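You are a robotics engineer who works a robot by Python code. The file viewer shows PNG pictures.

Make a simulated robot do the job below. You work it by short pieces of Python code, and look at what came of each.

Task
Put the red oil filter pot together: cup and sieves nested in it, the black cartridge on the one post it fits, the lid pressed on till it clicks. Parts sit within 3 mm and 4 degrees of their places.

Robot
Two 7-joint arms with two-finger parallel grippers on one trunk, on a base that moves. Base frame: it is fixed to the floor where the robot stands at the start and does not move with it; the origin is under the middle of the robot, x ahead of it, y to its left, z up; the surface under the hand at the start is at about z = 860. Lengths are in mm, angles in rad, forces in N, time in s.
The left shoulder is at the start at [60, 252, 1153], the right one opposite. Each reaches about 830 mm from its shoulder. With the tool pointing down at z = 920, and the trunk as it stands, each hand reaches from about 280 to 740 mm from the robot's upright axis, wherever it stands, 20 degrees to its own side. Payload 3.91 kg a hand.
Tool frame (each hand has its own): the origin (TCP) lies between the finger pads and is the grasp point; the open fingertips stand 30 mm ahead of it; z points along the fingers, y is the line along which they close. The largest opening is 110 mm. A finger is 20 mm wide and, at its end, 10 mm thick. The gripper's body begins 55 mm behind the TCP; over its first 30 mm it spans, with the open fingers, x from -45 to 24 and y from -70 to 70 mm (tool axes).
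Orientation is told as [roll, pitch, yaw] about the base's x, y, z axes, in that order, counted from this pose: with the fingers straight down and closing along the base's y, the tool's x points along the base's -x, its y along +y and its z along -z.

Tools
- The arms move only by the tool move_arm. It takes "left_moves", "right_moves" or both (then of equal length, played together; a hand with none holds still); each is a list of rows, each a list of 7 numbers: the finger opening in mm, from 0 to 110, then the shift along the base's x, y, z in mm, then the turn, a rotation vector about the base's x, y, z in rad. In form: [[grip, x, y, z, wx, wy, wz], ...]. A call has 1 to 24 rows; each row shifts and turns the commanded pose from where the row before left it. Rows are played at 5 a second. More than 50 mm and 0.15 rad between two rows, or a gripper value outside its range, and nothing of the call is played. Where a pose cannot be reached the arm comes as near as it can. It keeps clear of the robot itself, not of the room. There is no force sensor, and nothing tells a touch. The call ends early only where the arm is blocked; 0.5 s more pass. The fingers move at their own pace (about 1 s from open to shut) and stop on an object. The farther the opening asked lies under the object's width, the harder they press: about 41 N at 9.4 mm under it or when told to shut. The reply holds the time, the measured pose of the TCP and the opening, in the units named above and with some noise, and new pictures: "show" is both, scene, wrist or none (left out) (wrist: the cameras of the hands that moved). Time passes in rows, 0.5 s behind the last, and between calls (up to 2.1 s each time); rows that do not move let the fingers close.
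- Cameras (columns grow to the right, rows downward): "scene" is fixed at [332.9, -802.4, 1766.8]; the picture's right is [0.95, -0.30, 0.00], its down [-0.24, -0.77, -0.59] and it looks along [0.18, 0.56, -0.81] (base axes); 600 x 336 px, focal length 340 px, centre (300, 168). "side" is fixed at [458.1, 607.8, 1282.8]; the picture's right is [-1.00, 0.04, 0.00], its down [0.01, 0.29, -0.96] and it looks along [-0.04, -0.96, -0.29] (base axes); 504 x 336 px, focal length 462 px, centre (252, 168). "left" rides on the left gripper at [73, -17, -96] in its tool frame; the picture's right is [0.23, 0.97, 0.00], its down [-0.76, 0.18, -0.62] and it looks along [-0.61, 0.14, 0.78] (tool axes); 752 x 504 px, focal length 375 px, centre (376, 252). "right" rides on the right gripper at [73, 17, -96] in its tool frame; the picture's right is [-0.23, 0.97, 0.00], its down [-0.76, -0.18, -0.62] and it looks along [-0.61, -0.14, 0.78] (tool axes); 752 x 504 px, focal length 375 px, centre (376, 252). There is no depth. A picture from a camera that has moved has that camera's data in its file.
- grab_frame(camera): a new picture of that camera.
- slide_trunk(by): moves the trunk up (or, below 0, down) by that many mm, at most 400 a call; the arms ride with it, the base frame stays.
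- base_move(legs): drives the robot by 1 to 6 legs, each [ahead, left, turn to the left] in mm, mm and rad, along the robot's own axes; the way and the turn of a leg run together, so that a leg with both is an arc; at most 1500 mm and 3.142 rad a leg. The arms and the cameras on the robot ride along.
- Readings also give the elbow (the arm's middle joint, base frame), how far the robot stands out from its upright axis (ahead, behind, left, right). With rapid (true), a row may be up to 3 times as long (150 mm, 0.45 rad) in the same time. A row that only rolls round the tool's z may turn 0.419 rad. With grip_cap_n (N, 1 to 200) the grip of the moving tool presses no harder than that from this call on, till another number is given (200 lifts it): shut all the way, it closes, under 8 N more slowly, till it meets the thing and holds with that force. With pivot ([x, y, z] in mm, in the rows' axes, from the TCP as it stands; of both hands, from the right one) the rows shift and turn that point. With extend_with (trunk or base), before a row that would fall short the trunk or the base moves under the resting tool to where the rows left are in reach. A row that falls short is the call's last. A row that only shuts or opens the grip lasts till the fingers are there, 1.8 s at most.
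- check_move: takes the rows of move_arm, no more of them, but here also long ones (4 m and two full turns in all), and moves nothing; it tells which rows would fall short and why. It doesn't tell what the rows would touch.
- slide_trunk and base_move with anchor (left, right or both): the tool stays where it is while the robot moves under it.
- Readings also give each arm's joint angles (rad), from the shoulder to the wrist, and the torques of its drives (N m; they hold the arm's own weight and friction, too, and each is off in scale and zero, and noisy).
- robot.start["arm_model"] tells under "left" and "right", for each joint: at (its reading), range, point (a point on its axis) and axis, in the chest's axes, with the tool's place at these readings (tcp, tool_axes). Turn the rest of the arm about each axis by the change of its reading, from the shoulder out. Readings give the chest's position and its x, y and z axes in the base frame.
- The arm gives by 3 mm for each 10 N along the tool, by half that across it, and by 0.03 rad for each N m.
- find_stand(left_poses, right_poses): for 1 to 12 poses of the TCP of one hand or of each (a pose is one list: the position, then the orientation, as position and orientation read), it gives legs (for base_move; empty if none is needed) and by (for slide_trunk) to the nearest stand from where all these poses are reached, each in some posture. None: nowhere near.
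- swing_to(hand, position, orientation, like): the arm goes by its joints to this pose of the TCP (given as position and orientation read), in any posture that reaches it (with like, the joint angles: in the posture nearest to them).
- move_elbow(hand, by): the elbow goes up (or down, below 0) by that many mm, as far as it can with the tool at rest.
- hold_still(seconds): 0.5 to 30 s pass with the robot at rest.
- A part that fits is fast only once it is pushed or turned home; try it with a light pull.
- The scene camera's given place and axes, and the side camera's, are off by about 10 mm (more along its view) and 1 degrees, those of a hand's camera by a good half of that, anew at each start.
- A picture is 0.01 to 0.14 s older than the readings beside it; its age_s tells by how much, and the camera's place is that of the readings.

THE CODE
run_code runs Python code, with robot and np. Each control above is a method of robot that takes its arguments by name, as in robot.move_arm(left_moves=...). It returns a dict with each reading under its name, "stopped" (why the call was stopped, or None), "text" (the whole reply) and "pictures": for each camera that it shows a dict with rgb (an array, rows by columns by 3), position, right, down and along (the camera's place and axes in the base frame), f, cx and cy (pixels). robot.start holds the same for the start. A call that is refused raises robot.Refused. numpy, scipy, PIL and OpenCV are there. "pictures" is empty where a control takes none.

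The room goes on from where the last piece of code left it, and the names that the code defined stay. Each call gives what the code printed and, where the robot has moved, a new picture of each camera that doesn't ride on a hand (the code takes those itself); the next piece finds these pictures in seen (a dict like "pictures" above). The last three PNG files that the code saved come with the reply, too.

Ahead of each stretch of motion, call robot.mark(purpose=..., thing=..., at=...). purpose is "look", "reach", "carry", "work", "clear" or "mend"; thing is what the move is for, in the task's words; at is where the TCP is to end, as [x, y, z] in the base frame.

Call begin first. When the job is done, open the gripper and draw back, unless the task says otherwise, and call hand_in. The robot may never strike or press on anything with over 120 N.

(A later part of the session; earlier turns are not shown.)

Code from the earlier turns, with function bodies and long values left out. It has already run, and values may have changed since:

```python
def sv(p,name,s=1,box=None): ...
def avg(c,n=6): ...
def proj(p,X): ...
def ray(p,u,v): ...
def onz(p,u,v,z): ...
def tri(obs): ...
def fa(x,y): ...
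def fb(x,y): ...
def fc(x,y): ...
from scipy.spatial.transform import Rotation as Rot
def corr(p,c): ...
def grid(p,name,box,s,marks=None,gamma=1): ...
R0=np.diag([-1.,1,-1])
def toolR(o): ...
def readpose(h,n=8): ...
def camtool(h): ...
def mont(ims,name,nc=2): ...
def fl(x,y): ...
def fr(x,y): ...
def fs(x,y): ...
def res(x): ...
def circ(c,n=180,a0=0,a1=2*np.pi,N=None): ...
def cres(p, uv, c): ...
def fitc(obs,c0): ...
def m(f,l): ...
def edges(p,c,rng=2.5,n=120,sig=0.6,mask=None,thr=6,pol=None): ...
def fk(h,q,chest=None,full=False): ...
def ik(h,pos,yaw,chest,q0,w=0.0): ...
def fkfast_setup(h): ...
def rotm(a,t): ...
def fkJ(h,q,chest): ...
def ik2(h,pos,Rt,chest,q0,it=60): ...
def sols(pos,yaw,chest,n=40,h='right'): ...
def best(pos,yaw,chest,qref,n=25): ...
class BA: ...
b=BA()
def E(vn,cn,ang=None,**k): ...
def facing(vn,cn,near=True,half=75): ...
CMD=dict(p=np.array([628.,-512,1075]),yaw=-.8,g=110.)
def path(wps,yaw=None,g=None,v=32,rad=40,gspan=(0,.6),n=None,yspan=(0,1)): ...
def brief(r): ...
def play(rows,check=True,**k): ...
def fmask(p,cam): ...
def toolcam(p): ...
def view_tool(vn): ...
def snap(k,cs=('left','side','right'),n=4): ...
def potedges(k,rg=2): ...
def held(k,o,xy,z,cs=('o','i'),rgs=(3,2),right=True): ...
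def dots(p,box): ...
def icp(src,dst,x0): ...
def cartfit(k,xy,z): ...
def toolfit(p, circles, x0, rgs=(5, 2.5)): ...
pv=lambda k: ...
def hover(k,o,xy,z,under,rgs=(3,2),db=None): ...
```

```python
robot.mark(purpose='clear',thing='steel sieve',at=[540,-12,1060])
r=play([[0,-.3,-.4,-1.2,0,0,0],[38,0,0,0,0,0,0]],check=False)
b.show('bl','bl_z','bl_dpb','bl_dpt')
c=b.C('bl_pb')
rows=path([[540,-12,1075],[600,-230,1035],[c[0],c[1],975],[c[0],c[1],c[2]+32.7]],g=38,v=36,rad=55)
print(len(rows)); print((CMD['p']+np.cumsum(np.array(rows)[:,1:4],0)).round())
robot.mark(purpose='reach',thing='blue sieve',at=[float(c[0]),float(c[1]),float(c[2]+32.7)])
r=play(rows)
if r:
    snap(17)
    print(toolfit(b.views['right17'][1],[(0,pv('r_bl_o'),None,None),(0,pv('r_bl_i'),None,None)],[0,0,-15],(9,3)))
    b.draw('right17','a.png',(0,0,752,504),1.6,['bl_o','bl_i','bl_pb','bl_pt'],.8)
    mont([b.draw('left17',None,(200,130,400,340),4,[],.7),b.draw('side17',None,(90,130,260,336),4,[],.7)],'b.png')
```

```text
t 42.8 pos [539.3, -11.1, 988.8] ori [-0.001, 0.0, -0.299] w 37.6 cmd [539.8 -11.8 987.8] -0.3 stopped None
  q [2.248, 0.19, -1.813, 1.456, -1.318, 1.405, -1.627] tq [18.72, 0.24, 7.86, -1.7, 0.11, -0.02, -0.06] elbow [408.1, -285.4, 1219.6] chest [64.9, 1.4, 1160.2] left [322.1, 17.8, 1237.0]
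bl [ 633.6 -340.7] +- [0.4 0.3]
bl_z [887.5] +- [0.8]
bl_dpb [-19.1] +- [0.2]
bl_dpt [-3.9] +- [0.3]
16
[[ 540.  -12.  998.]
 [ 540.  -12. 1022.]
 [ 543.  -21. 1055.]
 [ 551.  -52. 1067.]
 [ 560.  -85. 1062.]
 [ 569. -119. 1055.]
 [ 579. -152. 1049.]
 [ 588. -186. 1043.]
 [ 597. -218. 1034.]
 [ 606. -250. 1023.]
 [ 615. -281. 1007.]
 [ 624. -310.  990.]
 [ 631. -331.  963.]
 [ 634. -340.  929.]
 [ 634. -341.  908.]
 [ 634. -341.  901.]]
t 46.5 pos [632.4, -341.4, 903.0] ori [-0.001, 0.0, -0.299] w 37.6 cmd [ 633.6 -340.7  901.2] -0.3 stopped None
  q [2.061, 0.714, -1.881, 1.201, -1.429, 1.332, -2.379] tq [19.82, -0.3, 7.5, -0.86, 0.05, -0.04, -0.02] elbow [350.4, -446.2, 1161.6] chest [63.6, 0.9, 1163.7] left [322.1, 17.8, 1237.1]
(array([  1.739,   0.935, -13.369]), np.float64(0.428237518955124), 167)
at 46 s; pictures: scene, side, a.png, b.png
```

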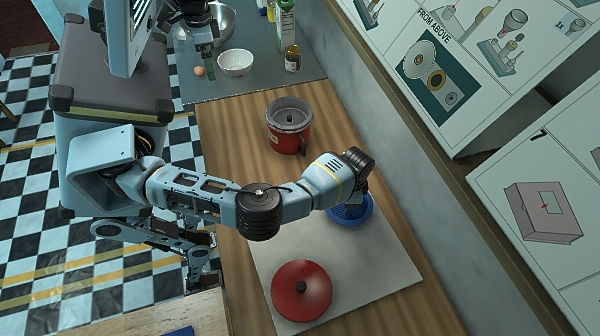

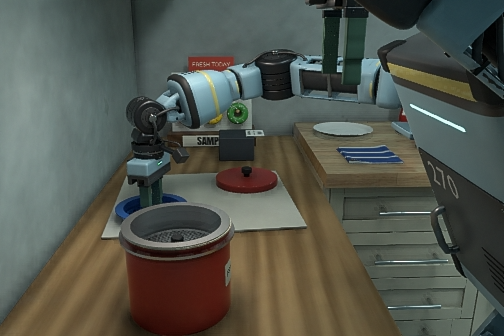

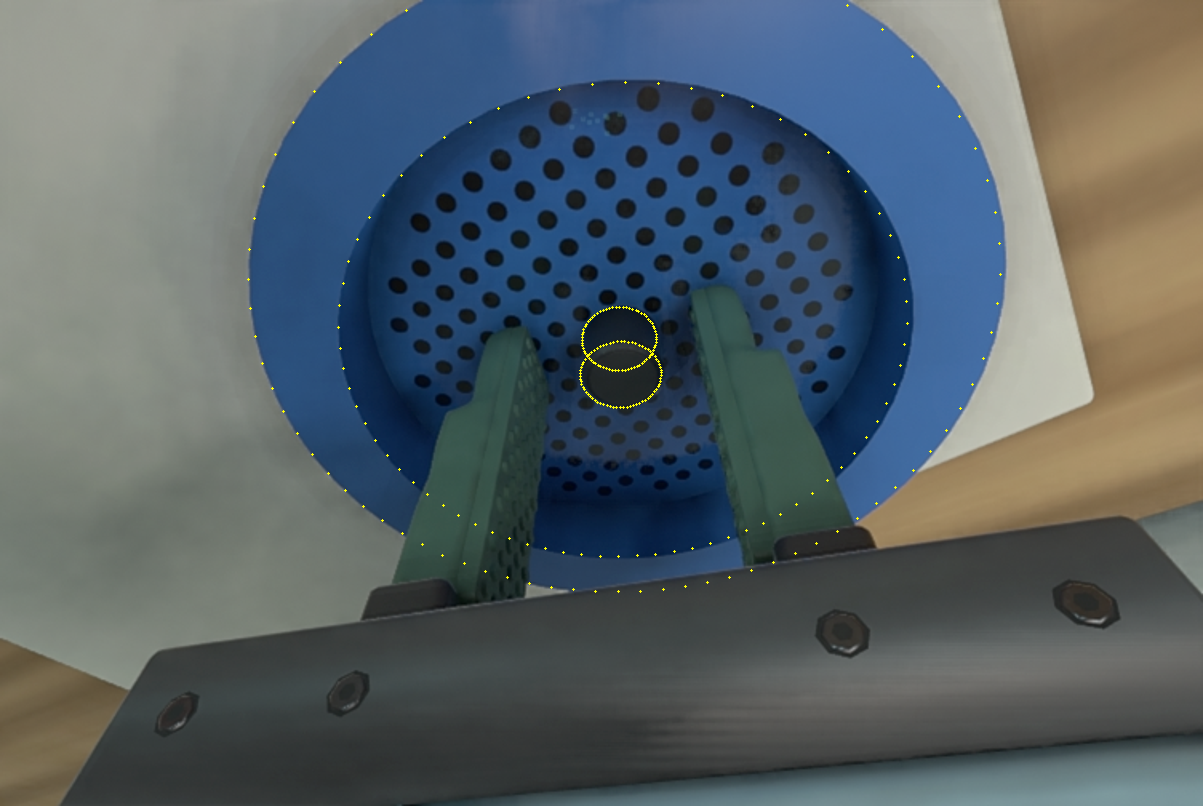

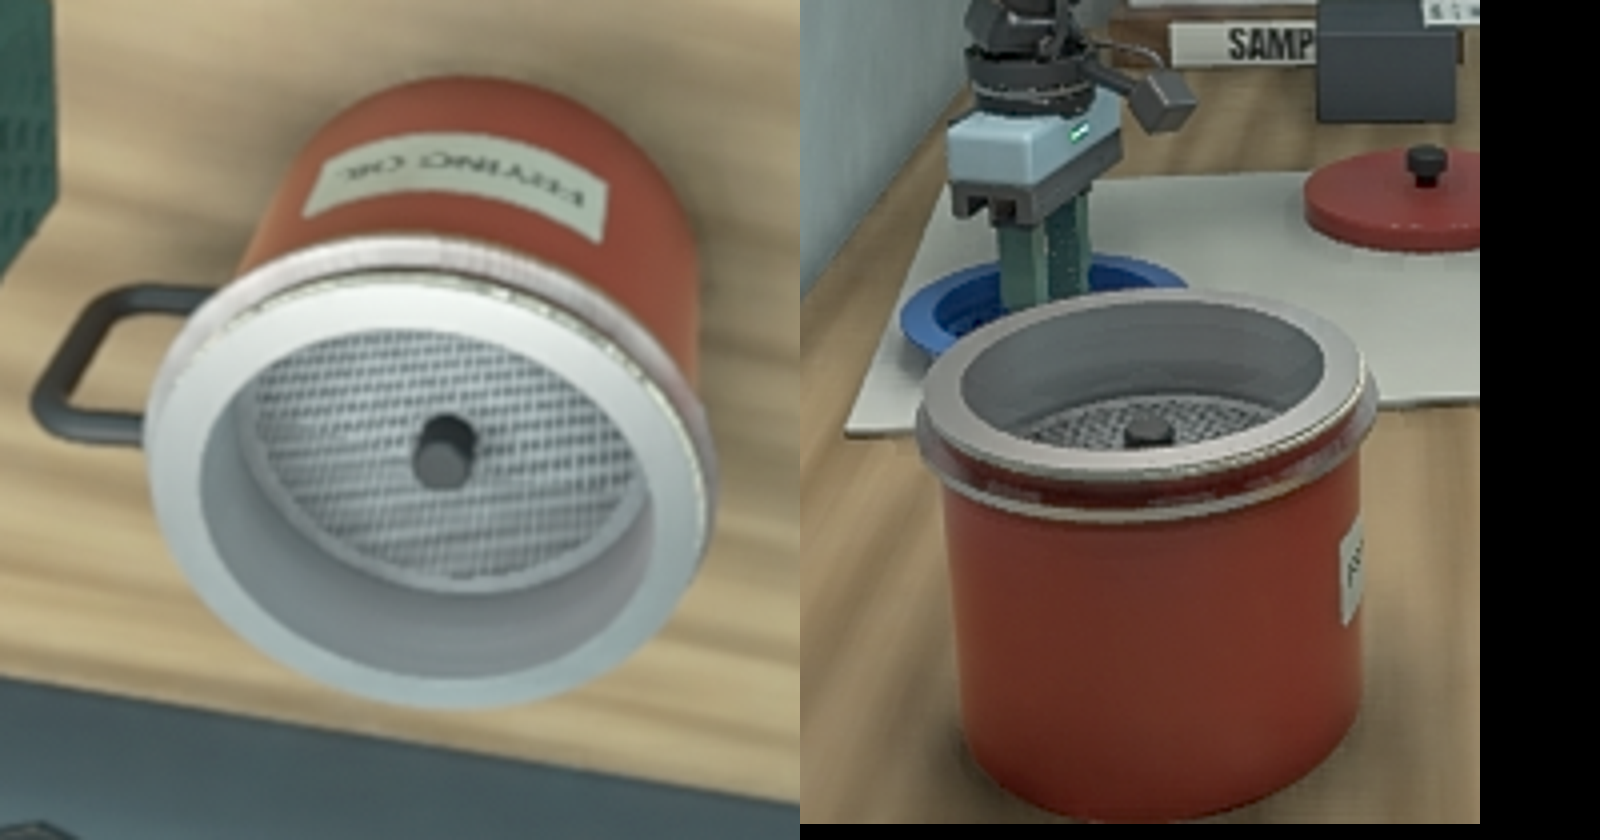

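```python
b.par['v_right17']['s'][3:]=1.2
b.add('st17',[540,-10.8],20); b.add('st17_z',997.3,20)
for c in 'oi': b.defc('st17_'+c,'st17','st17_z','r_st_'+c)
for rg in [3,2]:
    potedges(17,2)
    for vn in ['left17','side17']: E(vn,'st17_i',rng=rg); E(vn,'st17_o',rng=rg,ang=facing(vn,'st17_o',False,70))
    E('right17','bl_o',rng=rg*1.5); E('right17','bl_i',rng=rg*1.5)
    b.solve(2)
b.show('st17','st17_z','pot','pot_z','r_bl_o','r_bl_i','bl','bl_z')
robot.mark(purpose='reach',thing='blue sieve',at=[634.6,-340,901])
r=play([[30,1,.8,0,0,0,0],[0,0,0,0,0,0,0],[0,0,0,0,0,0,0]],check=False)
p=avg('right',3); print(toolfit(p,[(0,pv('r_bl_o'),None,None),(0,pv('r_bl_i'),None,None)],[0,0,-14],(8,3)))
x,y=CMD['p'][:2]
rows=path([[x,y,985],[598,-220,1055],[539.7,-11,1075],[539.7,-11,1046]],v=34,rad=55)
print(len(rows)); print((CMD['p']+np.cumsum(np.array(rows)[:,1:4],0)).round())
if 14<r['right_width']<20:
    robot.mark(purpose='carry',thing='blue sieve',at=[539.7,-11,1013])
    r=play(rows)
    if r:
        snap(18)
        o=toolfit(b.views['right18'][1],[(0,pv('r_bl_o'),None,None),(0,pv('r_bl_i'),None,None)],[0,0,-14],(8,3)); print(o)
        b.draw('right18','b.png',(0,0,752,504),1.5,[],.8)
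        hover(18,'bl',np.array(r['right_position'][:2])+o[0][:2],r['right_position'][2]+o[0][2],'st17_i',db=(-21,63.7))
```

```text
st17 [540.8 -10.4] +- [0.3 0.3]
st17_z [996.8] +- [0.7]
pot [540.  -10.8] +- [0.3 0.2]
pot_z [991.9] +- [0.8]
r_bl_o [77.9] +- [0.1]
r_bl_i [60.8] +- [0.1]
bl [ 633.6 -340.6] +- [0.3 0.3]
bl_z [887.6] +- [0.8]
t 47.4 pos [634.4, -341.3, 901.6] ori [-0.001, 0.0, -0.299] w 17.7 cmd [ 634.6 -339.9  901.2] -0.3 stopped None
  q [2.061, 0.709, -1.88, 1.194, -1.429, 1.332, -2.382] tq [19.7, -0.64, 7.3, -0.85, 0.07, -0.03, -0.03] elbow [353.5, -445.0, 1161.2] chest [63.6, 0.9, 1163.7] left [322.1, 17.8, 1237.0]
(array([  0.408,  -0.27 , -13.618]), np.float64(0.11189922336629701), 175)
16
[[ 635. -340.  910.]
 [ 635. -340.  932.]
 [ 633. -334.  964.]
 [ 628. -318.  992.]
 [ 621. -294. 1012.]
 [ 612. -266. 1028.]
 [ 604. -238. 1042.]
 [ 595. -209. 1052.]
 [ 586. -178. 1059.]
 [ 578. -147. 1062.]
 [ 569. -115. 1065.]
 [ 560.  -84. 1068.]
 [ 551.  -53. 1071.]
 [ 543.  -22. 1067.]
 [ 540.  -11. 1053.]
 [ 540.  -11. 1046.]]
t 51.0 pos [537.8, -9.9, 1046.2] ori [-0.001, 0.0, -0.299] w 17.7 cmd [ 539.7  -11.  1046. ] -0.3 stopped None
  q [2.32, 0.188, -1.749, 1.429, -1.255, 1.501, -1.641] tq [18.86, 1.43, 8.01, -2.33, 0.06, -0.08, -0.11] elbow [400.7, -286.7, 1247.3] chest [63.3, -0.2, 1161.6] left [322.1, 17.8, 1237.0]
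(array([  0.423,  -0.262, -13.619]), np.float64(0.11812954907346321), 175)
v_right18 [ 0.001  0.001  0.     0.879 -0.237  0.548] +- [0.001 0.002 0.002 0.315 0.262 0.272]
v_left18 [ 0.001 -0.002  0.001 -0.411 -0.036 -0.52 ] +- [0.001 0.001 0.002 0.477 0.387 0.411]
pot [540.  -10.8] +- [0.3 0.2]
pot_z [991.9] +- [0.8]
bl18 [537.9  -8.2] +- [0.3 0.3]
bl18_z [1033.6] +- [0.7]
st17 [540.8 -10.4] +- [0.3 0.2]
st17_z [996.8] +- [0.7]
bl_db [-17.6] +- [0.3]
r_bl_b [67.7] +- [0.3]
[ 537.444   -8.039 1047.146] [ 0.001 -0.001 -0.298] [  0.426  -0.199 -13.564]
at 51 s; pictures: scene, side, b.png, a.png
```

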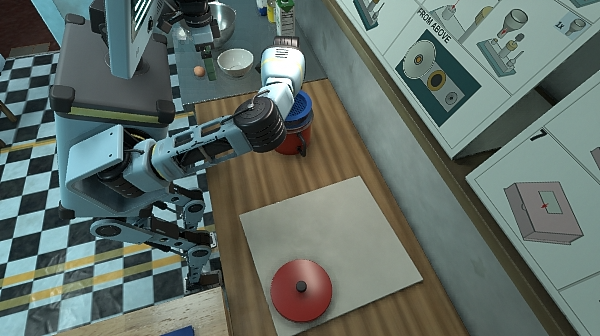

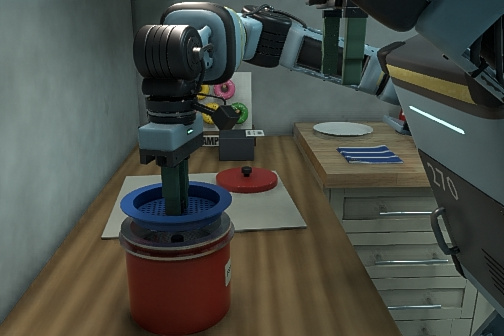

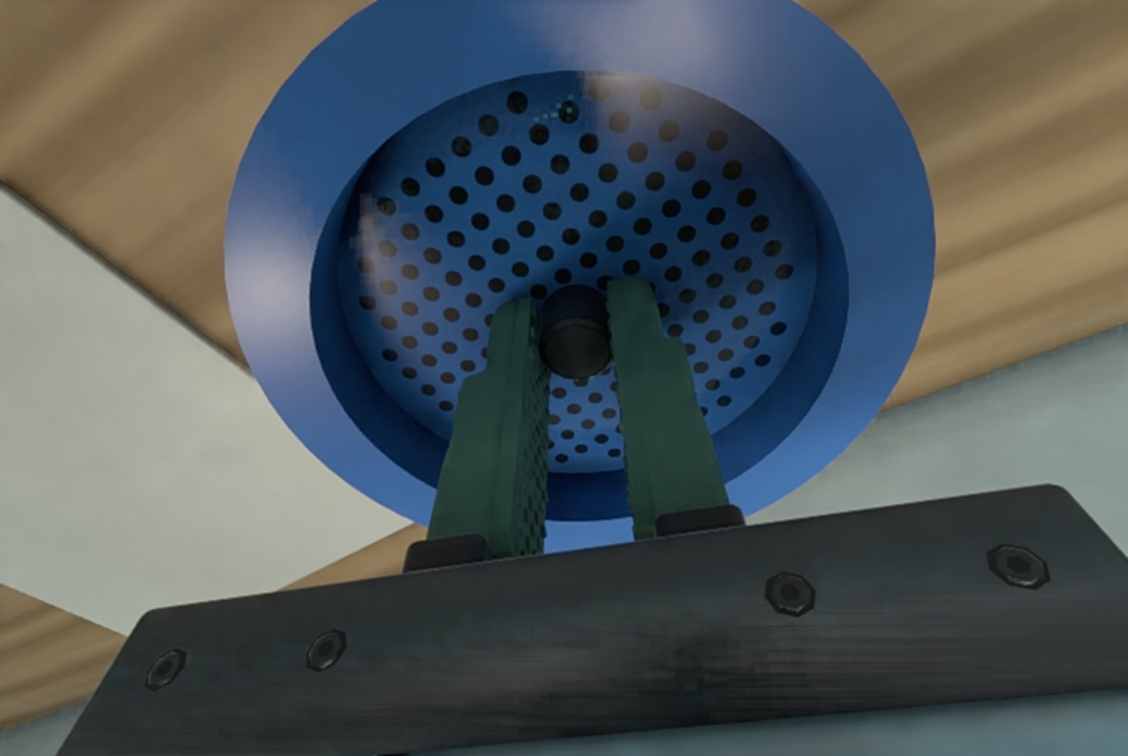

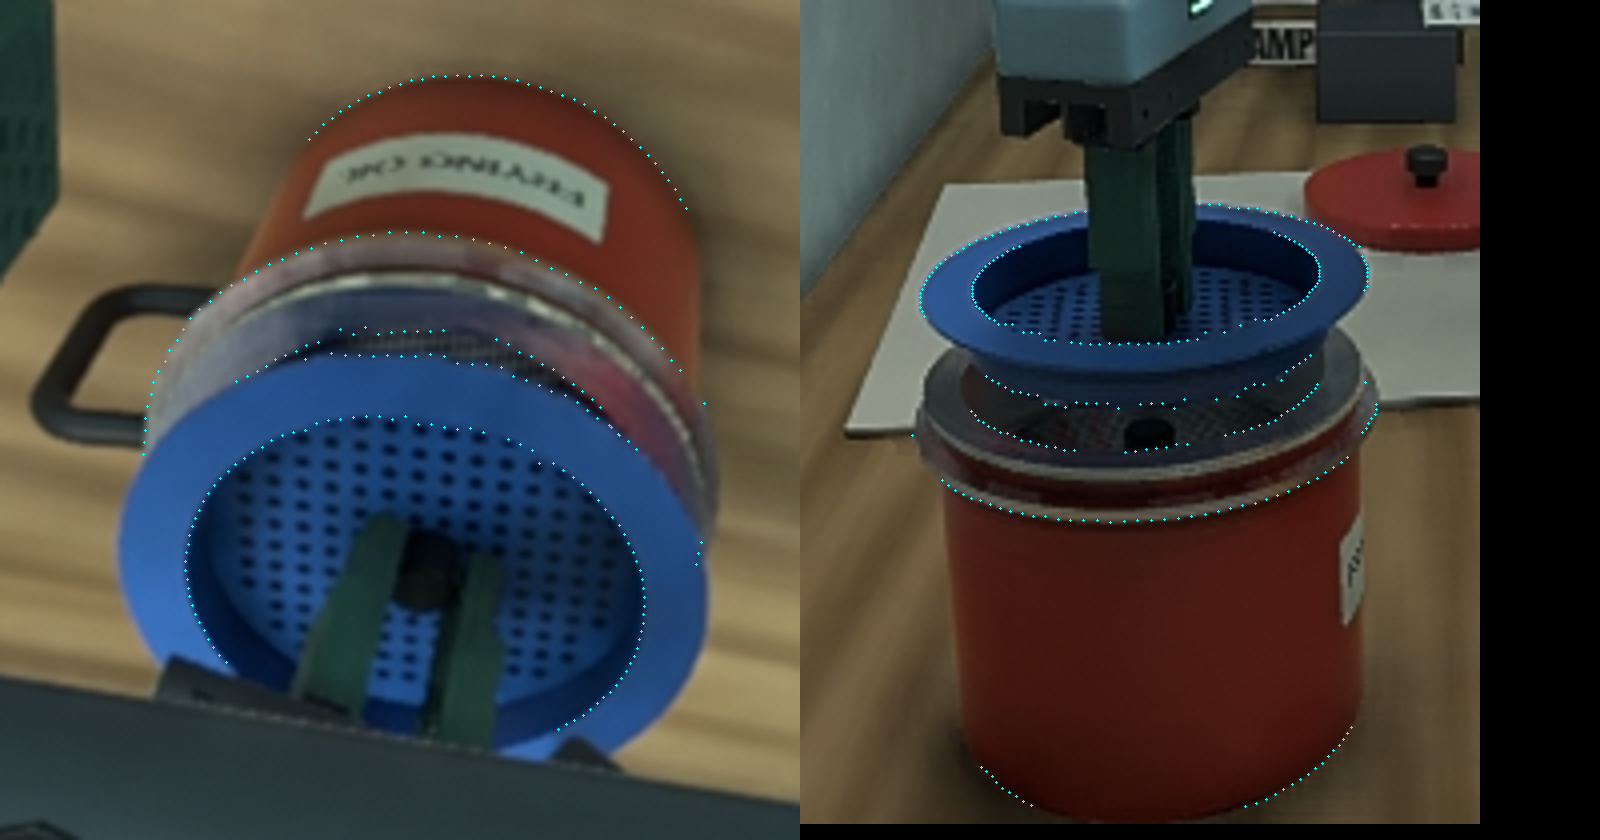

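```python
b.eobs=[o for o in b.eobs if o[1]!='bl18_b' and o[:2]!=('left18','st17_i')]
b.solve(2); b.show('bl18','st17')
robot.mark(purpose='carry',thing='blue sieve',at=[542.2,-13,1012])
r=play([[0,1.3,-1,-4,0,0,0],[0,1,-.8,-4.5,0,0,0],[0,.2,-.2,-2.5,0,0,0]])
snap(19)
hover(19,'bl',[540.5,-10.4],1022.6,None)
```

```text
bl18 [537.9  -8.3] +- [0.3 0.3]
st17 [540.9 -10.4] +- [0.3 0.3]
t 51.9 pos [540.9, -12.1, 1033.7] ori [-0.001, 0.0, -0.299] w 17.7 cmd [ 542.2  -13.  1035. ] -0.3 stopped None
  q [2.32, 0.192, -1.777, 1.431, -1.253, 1.475, -1.649] tq [19.18, 1.05, 8.23, -2.29, 0.0, -0.12, -0.09] elbow [401.7, -285.4, 1244.6] chest [64.3, -0.2, 1161.1] left [322.1, 17.8, 1237.1]
v_right19 [-0.001  0.001  0.001  1.525  0.762 -1.215] +- [0.001 0.002 0.002 0.318 0.26  0.271]
v_left19 [ 0.001 -0.001  0.    -0.283 -0.128 -0.48 ] +- [0.001 0.001 0.002 0.484 0.404 0.42 ]
pot [540.  -10.8] +- [0.3 0.2]
pot_z [991.8] +- [0.8]
bl19 [540.7 -11.3] +- [0.3 0.3]
bl19_z [1022.4] +- [0.7]
[ 540.308  -11.093 1035.854] [ 0.001 -0.    -0.297] [  0.388  -0.178 -13.495]
at 52 s; pictures: scene, side, a.png
```

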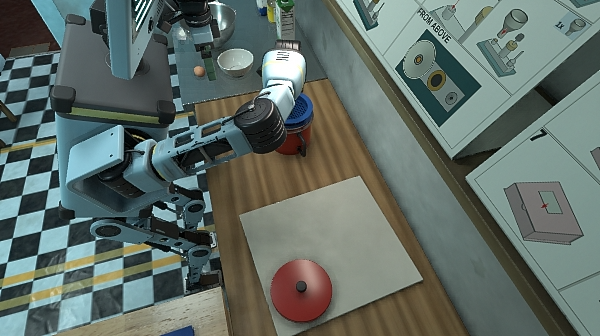

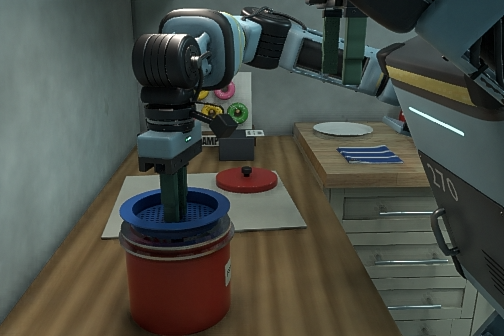

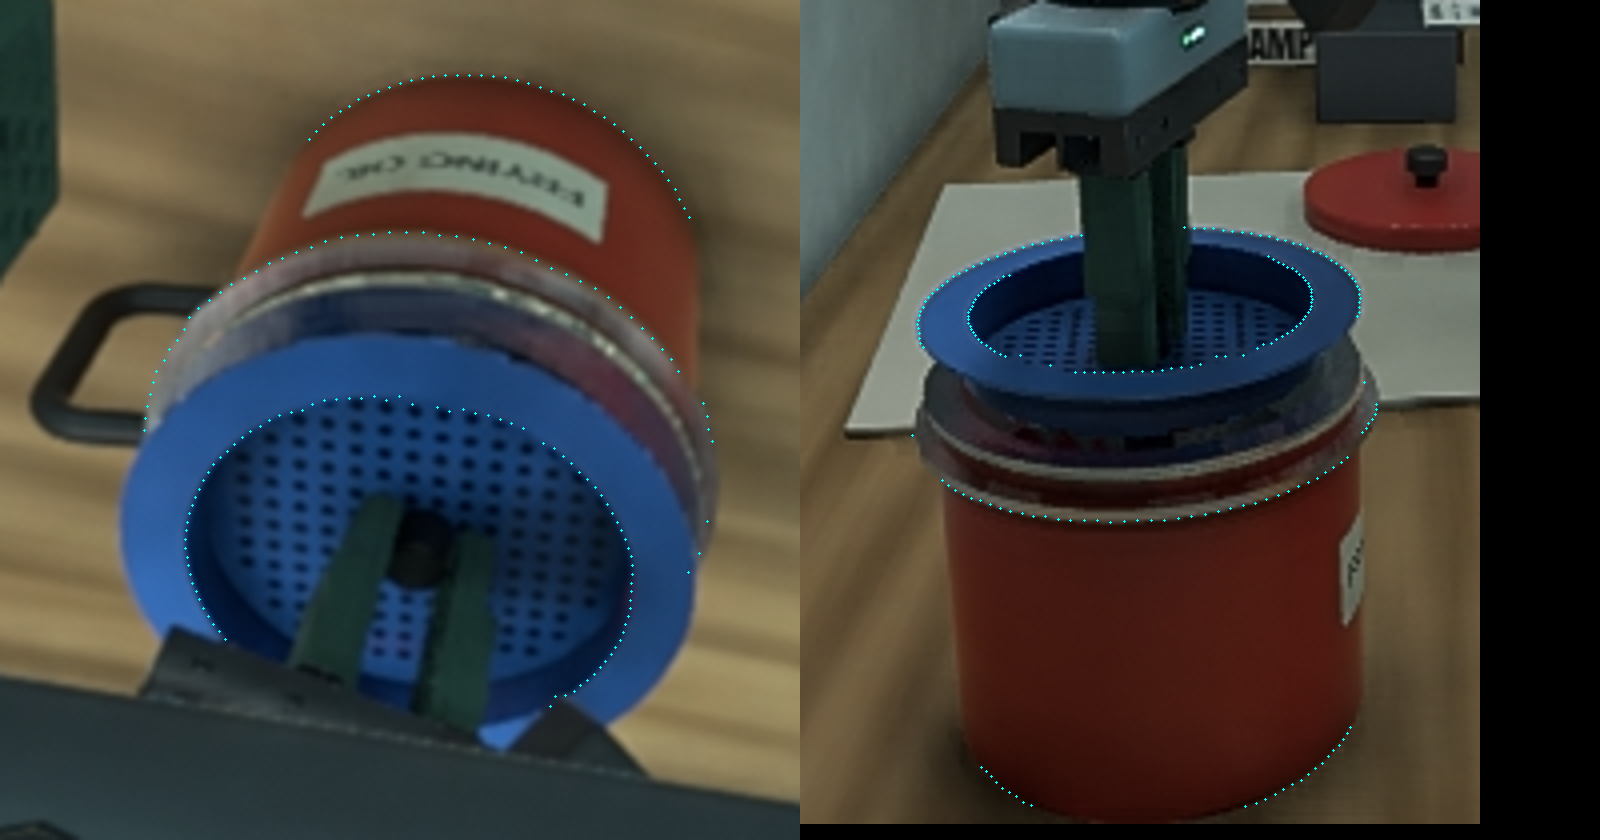

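```python
robot.mark(purpose='carry',thing='blue sieve',at=[542,-12.6,1011.2])
r=play([[0,-.1,.4,-3,0,0,0],[0,0,0,-5,0,0,0],[0,-.2,0,-7,0,0,0],[0,-.1,0,-5.5,0,0,0],[0,0,0,-3.3,0,0,0]])
snap(20)
hover(20,'bl',[540.5,-10.6],999,None)
```

```text
t 53.2 pos [540.6, -12.9, 1013.0] ori [-0.001, 0.0, -0.299] w 17.7 cmd [ 541.8  -12.6 1011.2] -0.3 stopped None
  q [2.283, 0.194, -1.794, 1.447, -1.285, 1.44, -1.639] tq [19.13, 0.49, 7.81, -2.18, 0.09, 0.02, -0.07] elbow [405.0, -287.7, 1233.5] chest [64.3, -0.2, 1161.1] left [322.1, 17.8, 1237.0]
v_right20 [ 0.     0.     0.     0.298  0.516 -1.195] +- [0.001 0.002 0.002 0.315 0.258 0.269]
v_left20 [ 0.001 -0.001  0.    -0.18  -0.173 -0.412] +- [0.001 0.001 0.002 0.483 0.412 0.443]
pot [540.  -10.9] +- [0.3 0.2]
pot_z [991.8] +- [0.8]
bl20 [541.3 -11.7] +- [0.3 0.3]
bl20_z [999.1] +- [0.7]
[ 540.936  -11.59  1012.551] [ 0.001 -0.    -0.297] [  0.342  -0.144 -13.42 ]
at 53 s; pictures: scene, side, a.png
```

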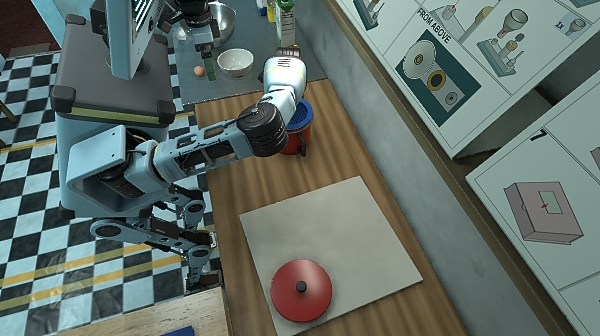

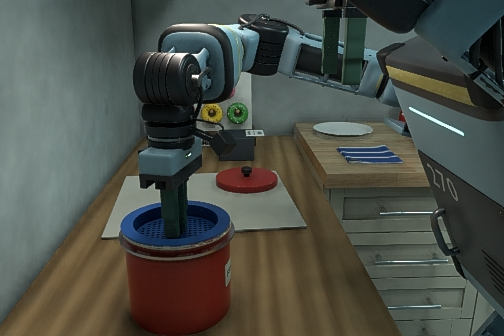

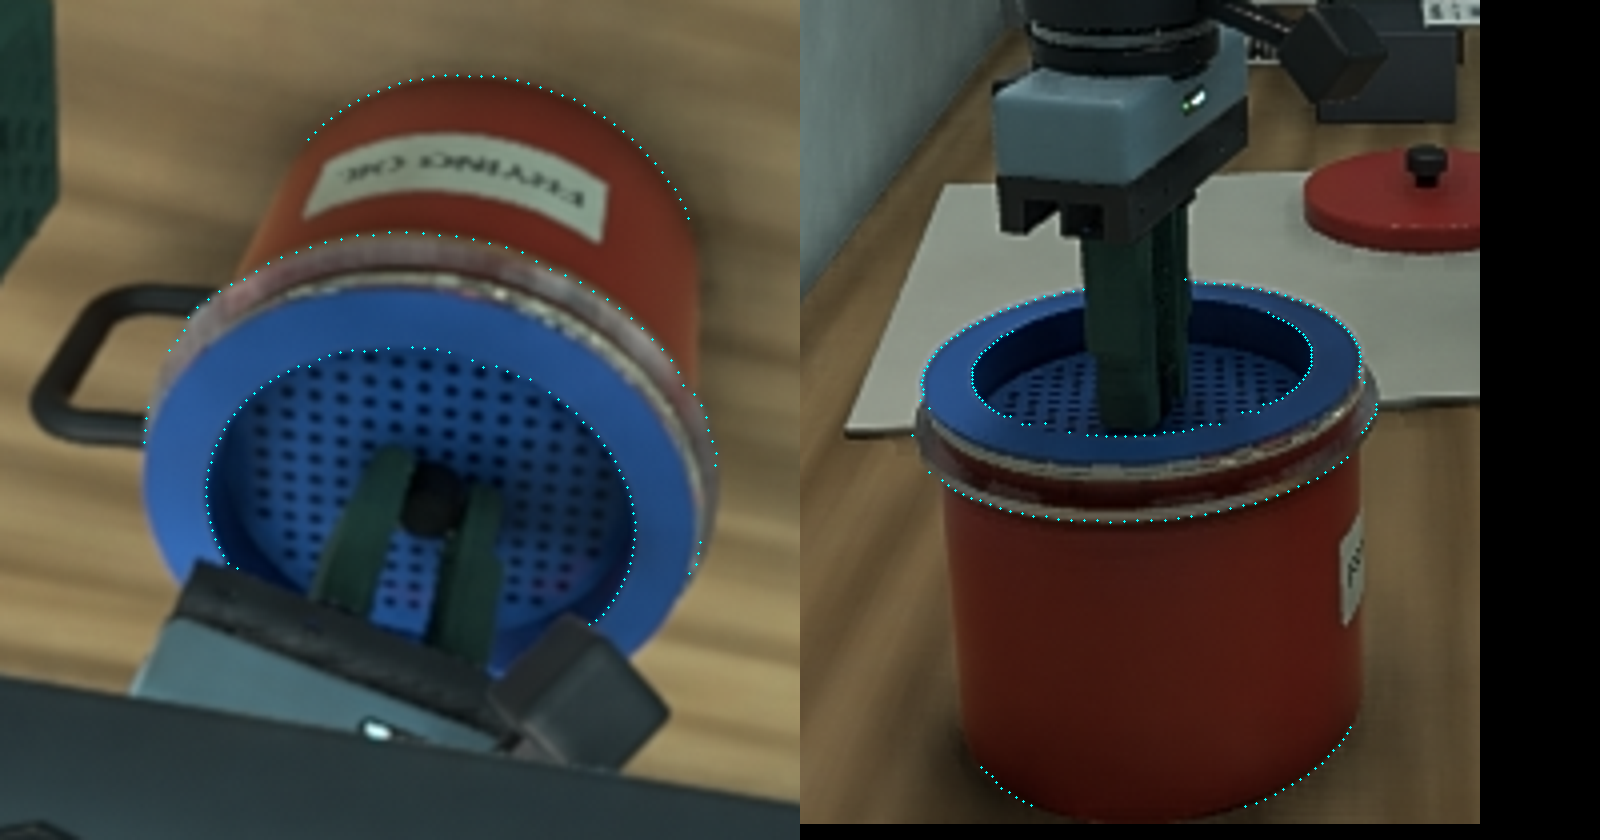

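```python
robot.mark(purpose='carry',thing='blue sieve',at=[540.6,-11.7,1011])
r=play([[0,-1.2,.9,0,0,0,0],[0,0,0,-.4,0,0,0]],check=False)
robot.mark(purpose='clear',thing='blue sieve',at=[540.6,-11.7,1070])
r=play([[38,0,0,0,0,0,0]],check=False)
b.show('lid','lid_z','knob_d','r_knob')
c=b.C('lid')
rows=path([[540.6,-11.7,1080],[450,-400,1030],[c[0],c[1],985],[c[0],c[1],c[2]+35]],g=48,v=38,rad=55,yaw=-.5,gspan=(.2,.7),yspan=(.15,.85))
print(len(rows)); print((CMD['p']+np.cumsum(np.array(rows)[:,1:4],0)).round())
robot.mark(purpose='reach',thing='lid',at=[float(c[0]),float(c[1]),float(c[2]+32)])
r=play(rows)
if r:
    snap(21)
    b.draw('right21','a.png',(0,0,752,504),2,['lid','knob'],.8)
    mont([b.draw('left21',None,(200,130,400,340),4,[],.7),b.draw('side21',None,(110,130,290,336),4,[],.7)],'b.png')
```

```text
t 53.7 pos [539.2, -12.3, 1012.8] ori [-0.001, 0.0, -0.299] w 17.7 cmd [ 540.6  -11.7 1010.8] -0.3 stopped None
  q [2.285, 0.195, -1.794, 1.452, -1.286, 1.44, -1.634] tq [18.61, 0.46, 7.87, -2.42, 0.03, -0.03, -0.08] elbow [405.0, -287.7, 1233.5] chest [64.2, -0.2, 1161.1] left [322.1, 17.8, 1237.0]
t 54.3 pos [538.4, -12.7, 1011.7] ori [-0.001, 0.0, -0.299] w 37.6 cmd [ 540.6  -11.7 1010.8] -0.3 stopped None
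  q [2.283, 0.195, -1.794, 1.452, -1.286, 1.438, -1.634] tq [18.77, 0.72, 8.0, -1.59, 0.12, -0.05, -0.05] elbow [404.7, -289.9, 1233.5] chest [64.3, -0.2, 1161.1] left [322.1, 17.8, 1237.0]
lid [ 418.  -547.7] +- [0.4 0.4]
lid_z [881.4] +- [0.8]
knob_d [23.] +- [0.5]
r_knob [13.5] +- [0.2]
20
[[ 541.  -12. 1021.]
 [ 540.  -14. 1046.]
 [ 534.  -38. 1072.]
 [ 526.  -74. 1072.]
 [ 518. -110. 1067.]
 [ 509. -146. 1063.]
 [ 501. -182. 1058.]
 [ 493. -217. 1054.]
 [ 484. -253. 1049.]
 [ 476. -289. 1044.]
 [ 467. -325. 1040.]
 [ 459. -361. 1035.]
 [ 451. -396. 1028.]
 [ 443. -432. 1020.]
 [ 436. -467. 1010.]
 [ 428. -501.  999.]
 [ 422. -532.  979.]
 [ 418. -546.  946.]
 [ 418. -548.  924.]
 [ 418. -548.  916.]]
t 58.7 pos [417.0, -547.0, 914.9] ori [-0.002, -0.003, -0.501] w 46.8 cmd [ 418.  -547.7  916.4] -0.5 stopped None
  q [2.18, 1.559, -1.892, 1.778, -1.602, 1.426, -2.417] tq [7.13, -2.86, 7.58, 0.55, 0.06, -0.12, -0.05] elbow [114.6, -585.5, 1150.8] chest [62.7, 0.4, 1164.0] left [321.8, 17.9, 1237.1]
at 59 s; pictures: scene, side, a.png, b.png
```

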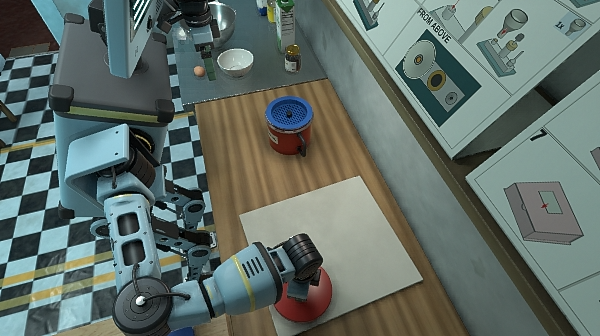

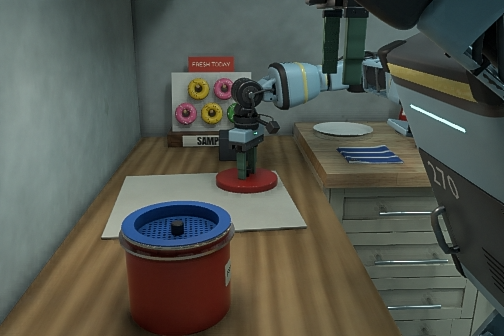

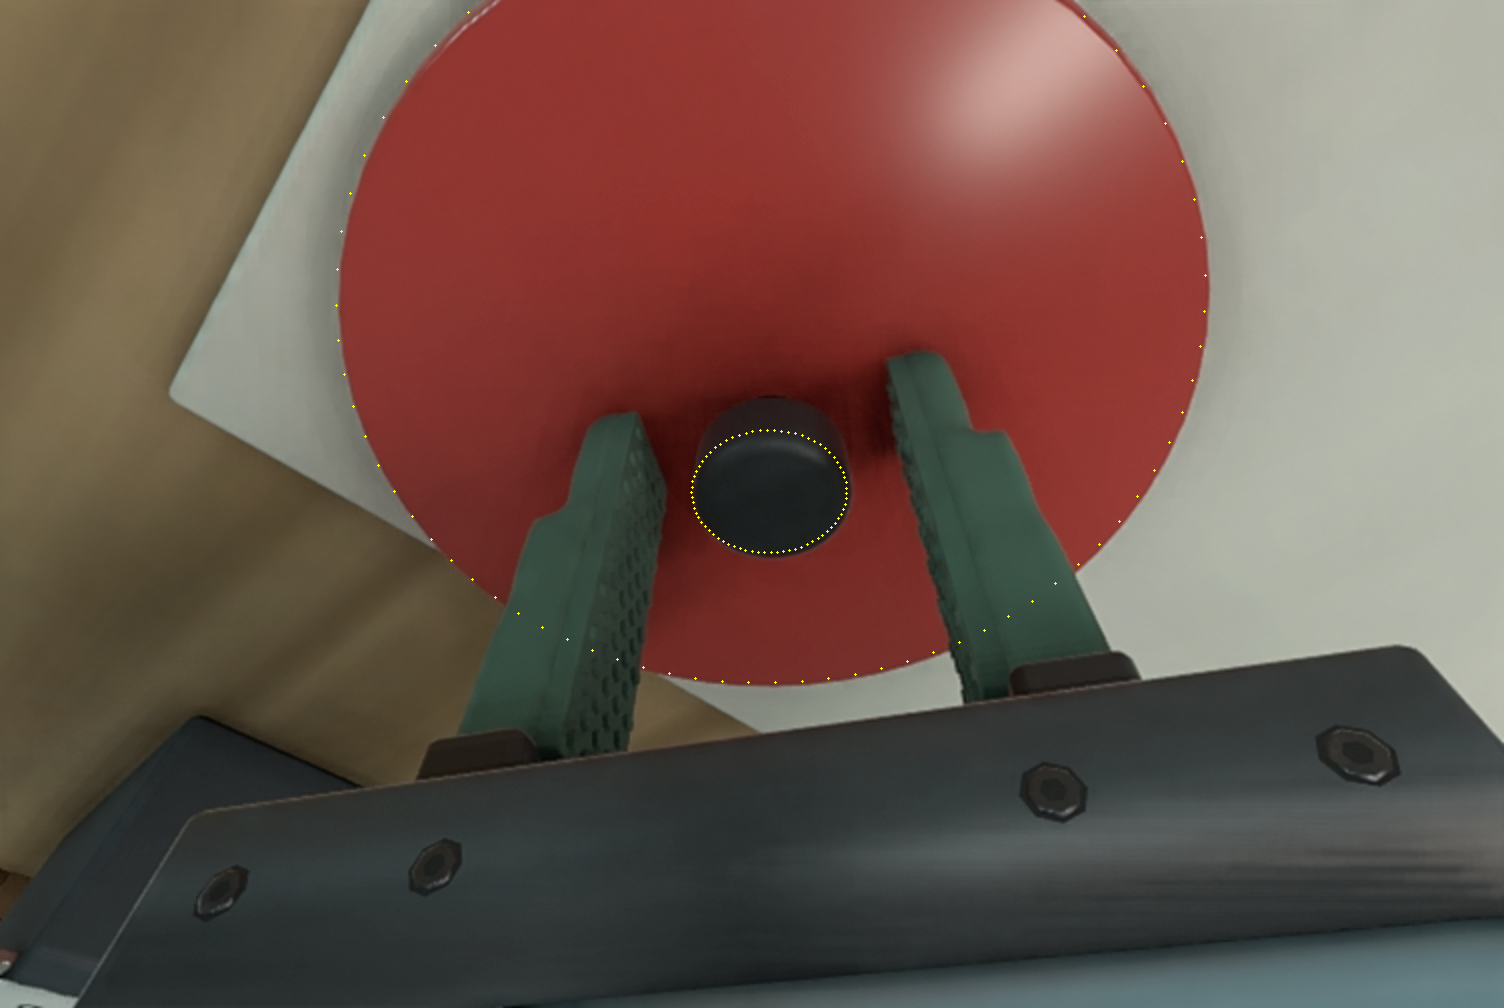

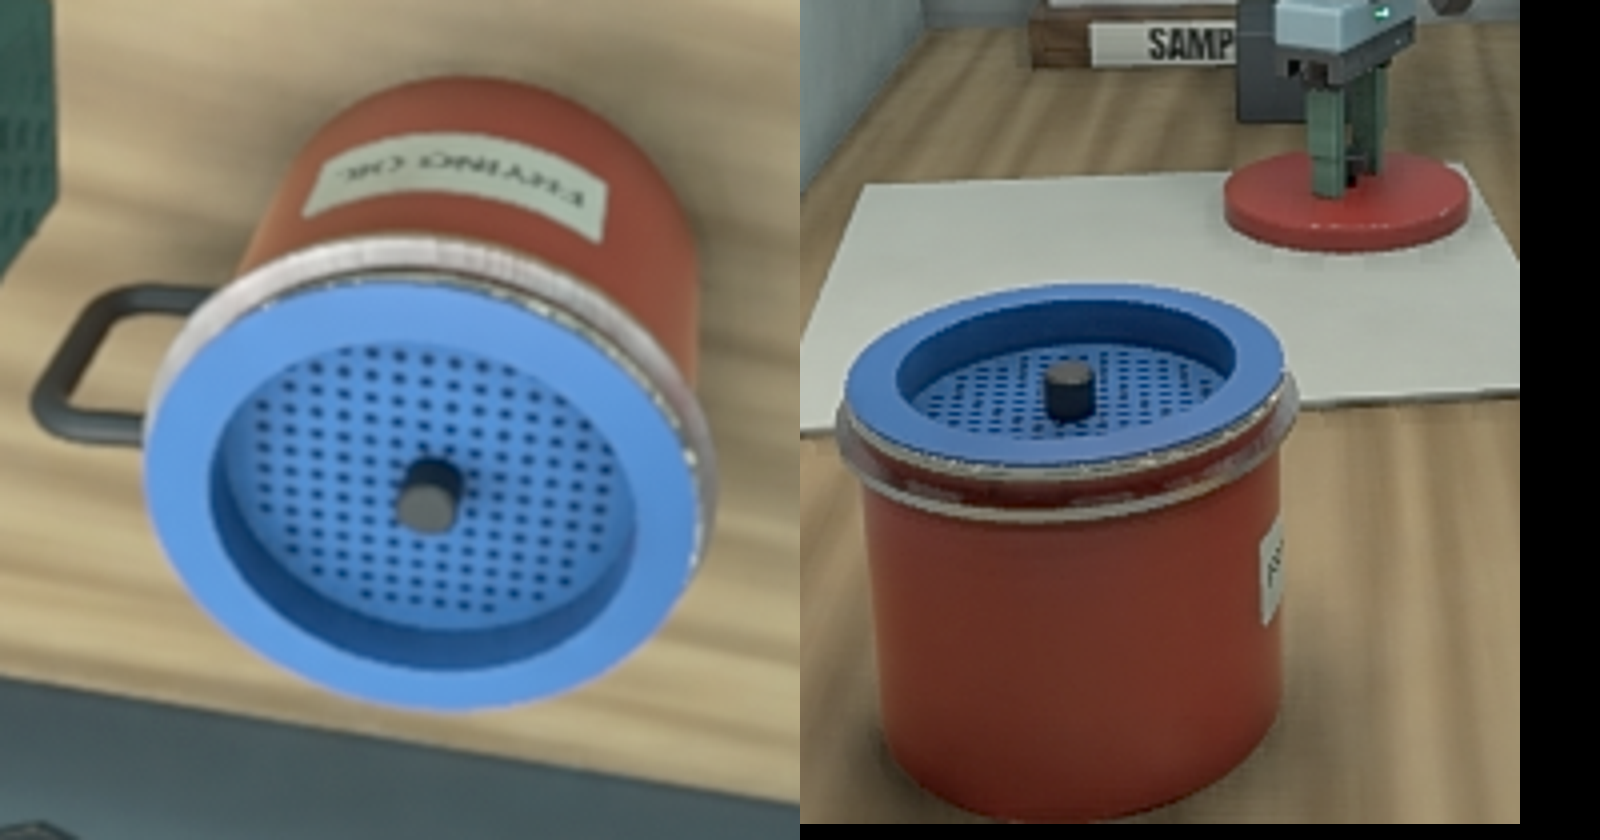

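```python
b.par['v_right21']['s'][3:]=1.2
b.add('bl21',[540,-11],20); b.add('bl21_z',999,20)
for c in 'oi': b.defc('bl21_'+c,'bl21','bl21_z','r_bl_'+c)
b.add('lid_db',-16,10); b.circ['lid_b']=('lid','lid_z+lid_db','r_lid'); b.defc('knob_b','lid','lid_z+knob_db','r_knob',11)
for rg in [4,2]:
    potedges(21,2)
    for vn in ['left21','side21']: E(vn,'bl21_i',rng=min(rg,2.5)); E(vn,'bl21_o',rng=min(rg,2.5),ang=facing(vn,'bl21_o',False,70))
    E('right21','lid',rng=rg,ang=facing('right21','lid',False,115),pol=[0,1,1])
    E('right21','knob',rng=rg,ang=facing('right21','knob',False,95),pol=[1,0,0],n=60)
    E('right21','knob_b',rng=rg,ang=facing('right21','knob',True,70),pol=[1,0,0],n=60)
    for vn in ['right0','right1','right2','right9','right13','side20','side19','side0']:
        if vn!='side0': E(vn,'lid_b',rng=2.5,ang=facing(vn,'lid',True,50 if vn!='side20' and vn!='side19' else 25),pol=[-.3,1,1])
    b.solve(3)
b.show('bl21','bl21_z','pot','pot_z','band_d','r_band','lid','lid_z','lid_db','r_lid','knob_d','knob_db','r_knob','v_right21')
p_,Rw=view_tool('right21'); print(p_,Rot.from_matrix(Rw@R0.T).as_euler('xyz'),b.C('lid')[:3]-p_)
mont([b.draw('side20',None,(205,155,290,205),14,['lid','lid_b','knob','knob_b'],.8),b.draw('side21',None,(190,205,245,260),13,[],.6)],'a.png',1)
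```

```text
bl21 [539.8 -11.5] +- [0.3 0.3]
bl21_z [998.5] +- [0.7]
pot [540.1 -10.8] +- [0.3 0.2]
pot_z [991.8] +- [0.7]
band_d [-11.3] +- [0.2]
r_band [82.9] +- [0.1]
lid [ 418.1 -547.7] +- [0.3 0.4]
lid_z [881.1] +- [0.8]
lid_db [-16.5] +- [0.3]
r_lid [81.6] +- [0.1]
knob_d [23.4] +- [0.2]
knob_db [10.6] +- [0.3]
r_knob [13.5] +- [0.1]
v_right21 [ 0.002  0.     0.    -0.588 -0.526 -0.224] +- [0.002 0.001 0.002 0.373 0.383 0.335]
[ 416.043 -546.394  914.906] [-0.003 -0.    -0.499] [  2.095  -1.322 -33.848]
at 59 s; pictures: a.png
```

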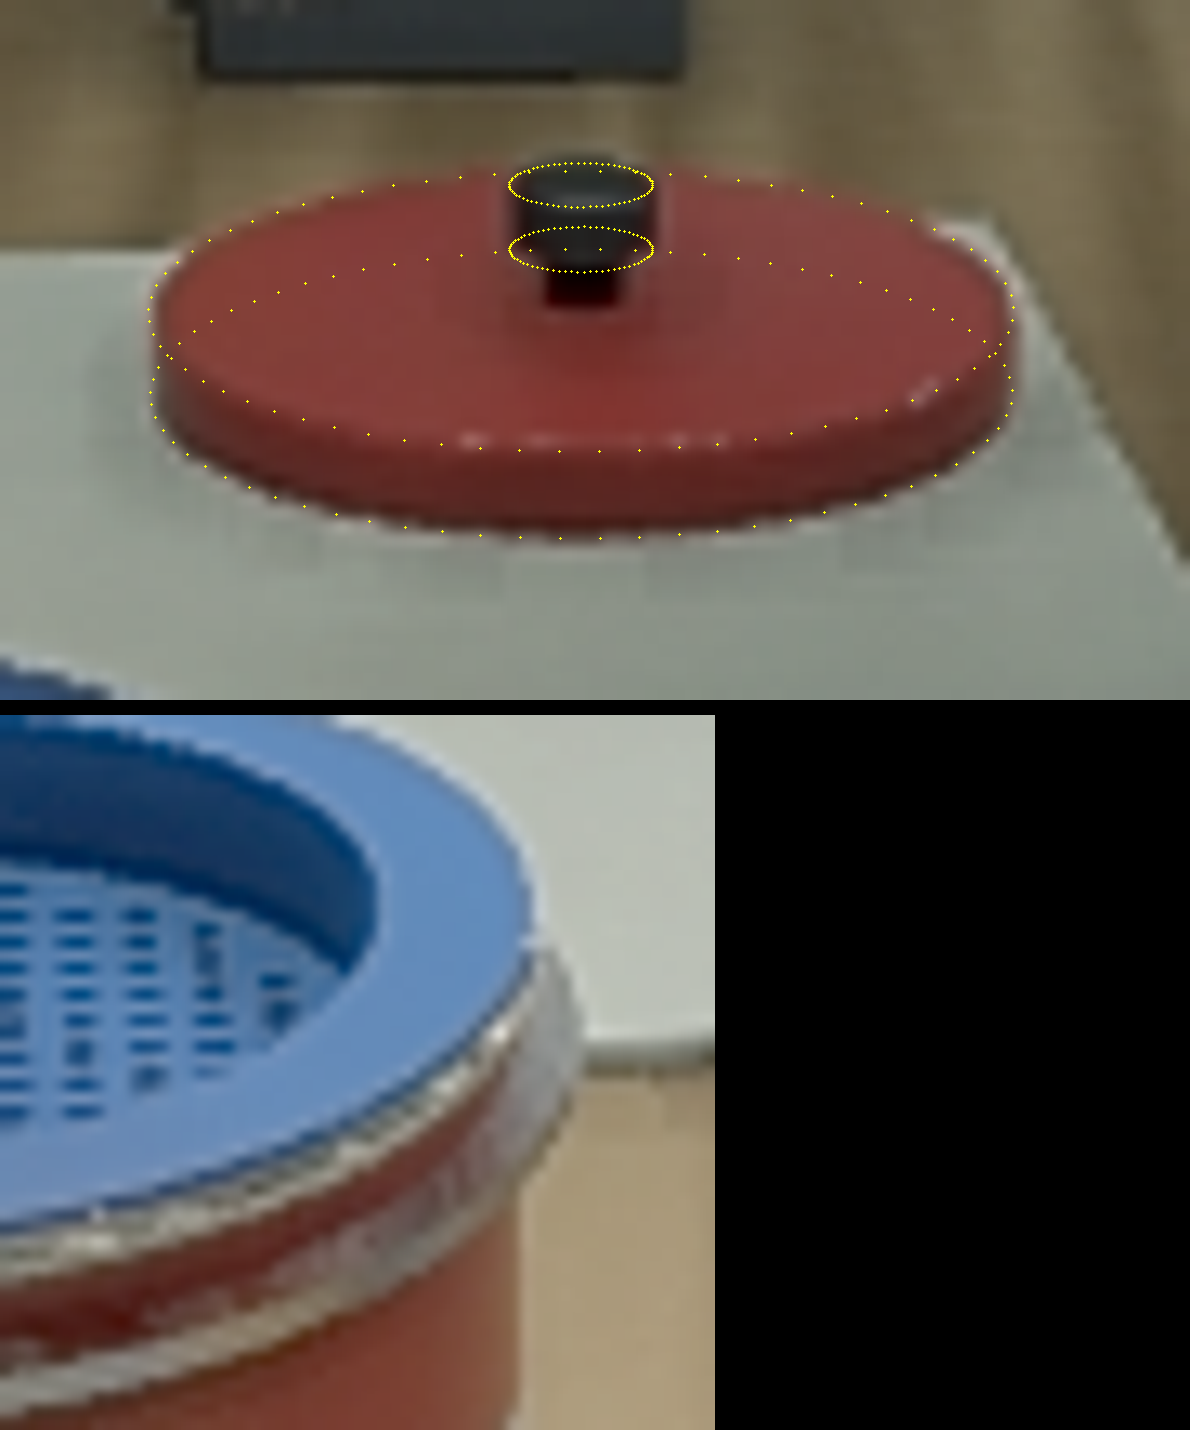

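```python
robot.mark(purpose='reach',thing='lid',at=[418.1,-547.7,914.5])
r=play([[40,1.9,-1.2,-.5,0,0,0],[0,0,0,0,0,0,0],[0,0,0,0,0,0,0]],check=False)
lidc=lambda:[(0,pv('r_lid'),(180,115),[0,1,1]),(pv('knob_d'),pv('r_knob'),(180,60),[1,0,0])]
p=avg('right',3); print(toolfit(p,lidc(),[0,0,-33.4],(6,2.5)))
x,y=CMD['p'][:2]
rows=path([[x,y,995],[470,-320,1065],[540,-11,1088],[540,-11,1061]],v=34,rad=55,yaw=-.3,yspan=(.15,.85))
print(len(rows)); print((CMD['p']+np.cumsum(np.array(rows)[:,1:4],0)).round())
if 22<r['right_width']<29:
    robot.mark(purpose='carry',thing='lid',at=[540,-11,1035])
    r=play(rows)
    if r:
        snap(22)
        o=toolfit(b.views['right22'][1],lidc(),[0,0,-33.4],(6,2.5)); print(o)
        b.draw('right22','b.png',(0,0,752,504),1.5,[],.8)
        mont([b.draw('left22',None,(200,130,400,340),4,[],.7),b.draw('side22',None,(90,130,260,336),4,[],.7)],'a.png')
```

```text
t 59.6 pos [418.8, -548.1, 915.9] ori [-0.001, -0.003, -0.501] w 26.4 cmd [ 419.9 -548.9  915.9] -0.5 stopped None
  q [2.178, 1.553, -1.89, 1.77, -1.599, 1.424, -2.424] tq [7.69, -2.92, 7.54, -0.29, -0.22, -0.27, -0.06] elbow [116.6, -580.8, 1151.2] chest [62.6, 0.6, 1163.9] left [321.8, 18.1, 1237.0]
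(array([  0.762,  -0.639, -33.908]), np.float64(0.10029301200772058), 98)
21
[[ 420. -549.  925.]
 [ 420. -549.  949.]
 [ 422. -539.  981.]
 [ 427. -514. 1004.]
 [ 434. -483. 1015.]
 [ 441. -451. 1025.]
 [ 448. -419. 1035.]
 [ 455. -387. 1044.]
 [ 462. -355. 1054.]
 [ 470. -323. 1061.]
 [ 477. -290. 1067.]
 [ 484. -257. 1070.]
 [ 492. -223. 1072.]
 [ 499. -190. 1075.]
 [ 507. -157. 1077.]
 [ 514. -124. 1080.]
 [ 522.  -90. 1082.]
 [ 530.  -57. 1084.]
 [ 537.  -24. 1081.]
 [ 540.  -11. 1068.]
 [ 540.  -11. 1061.]]
t 64.3 pos [541.0, -9.8, 1060.5] ori [0.0, -0.001, -0.299] w 26.4 cmd [ 540.  -11. 1061.] -0.3 stopped None
  q [2.279, 0.194, -1.665, 1.407, -1.304, 1.574, -1.639] tq [19.25, 1.04, 8.02, -1.93, -0.03, -0.09, -0.06] elbow [400.2, -285.4, 1242.2] chest [63.0, 0.3, 1163.7] left [322.1, 17.8, 1237.1]
(array([  0.761,  -0.496, -33.781]), np.float64(0.1448153617715056), 95)
at 64 s; pictures: scene, side, b.png, a.png
```

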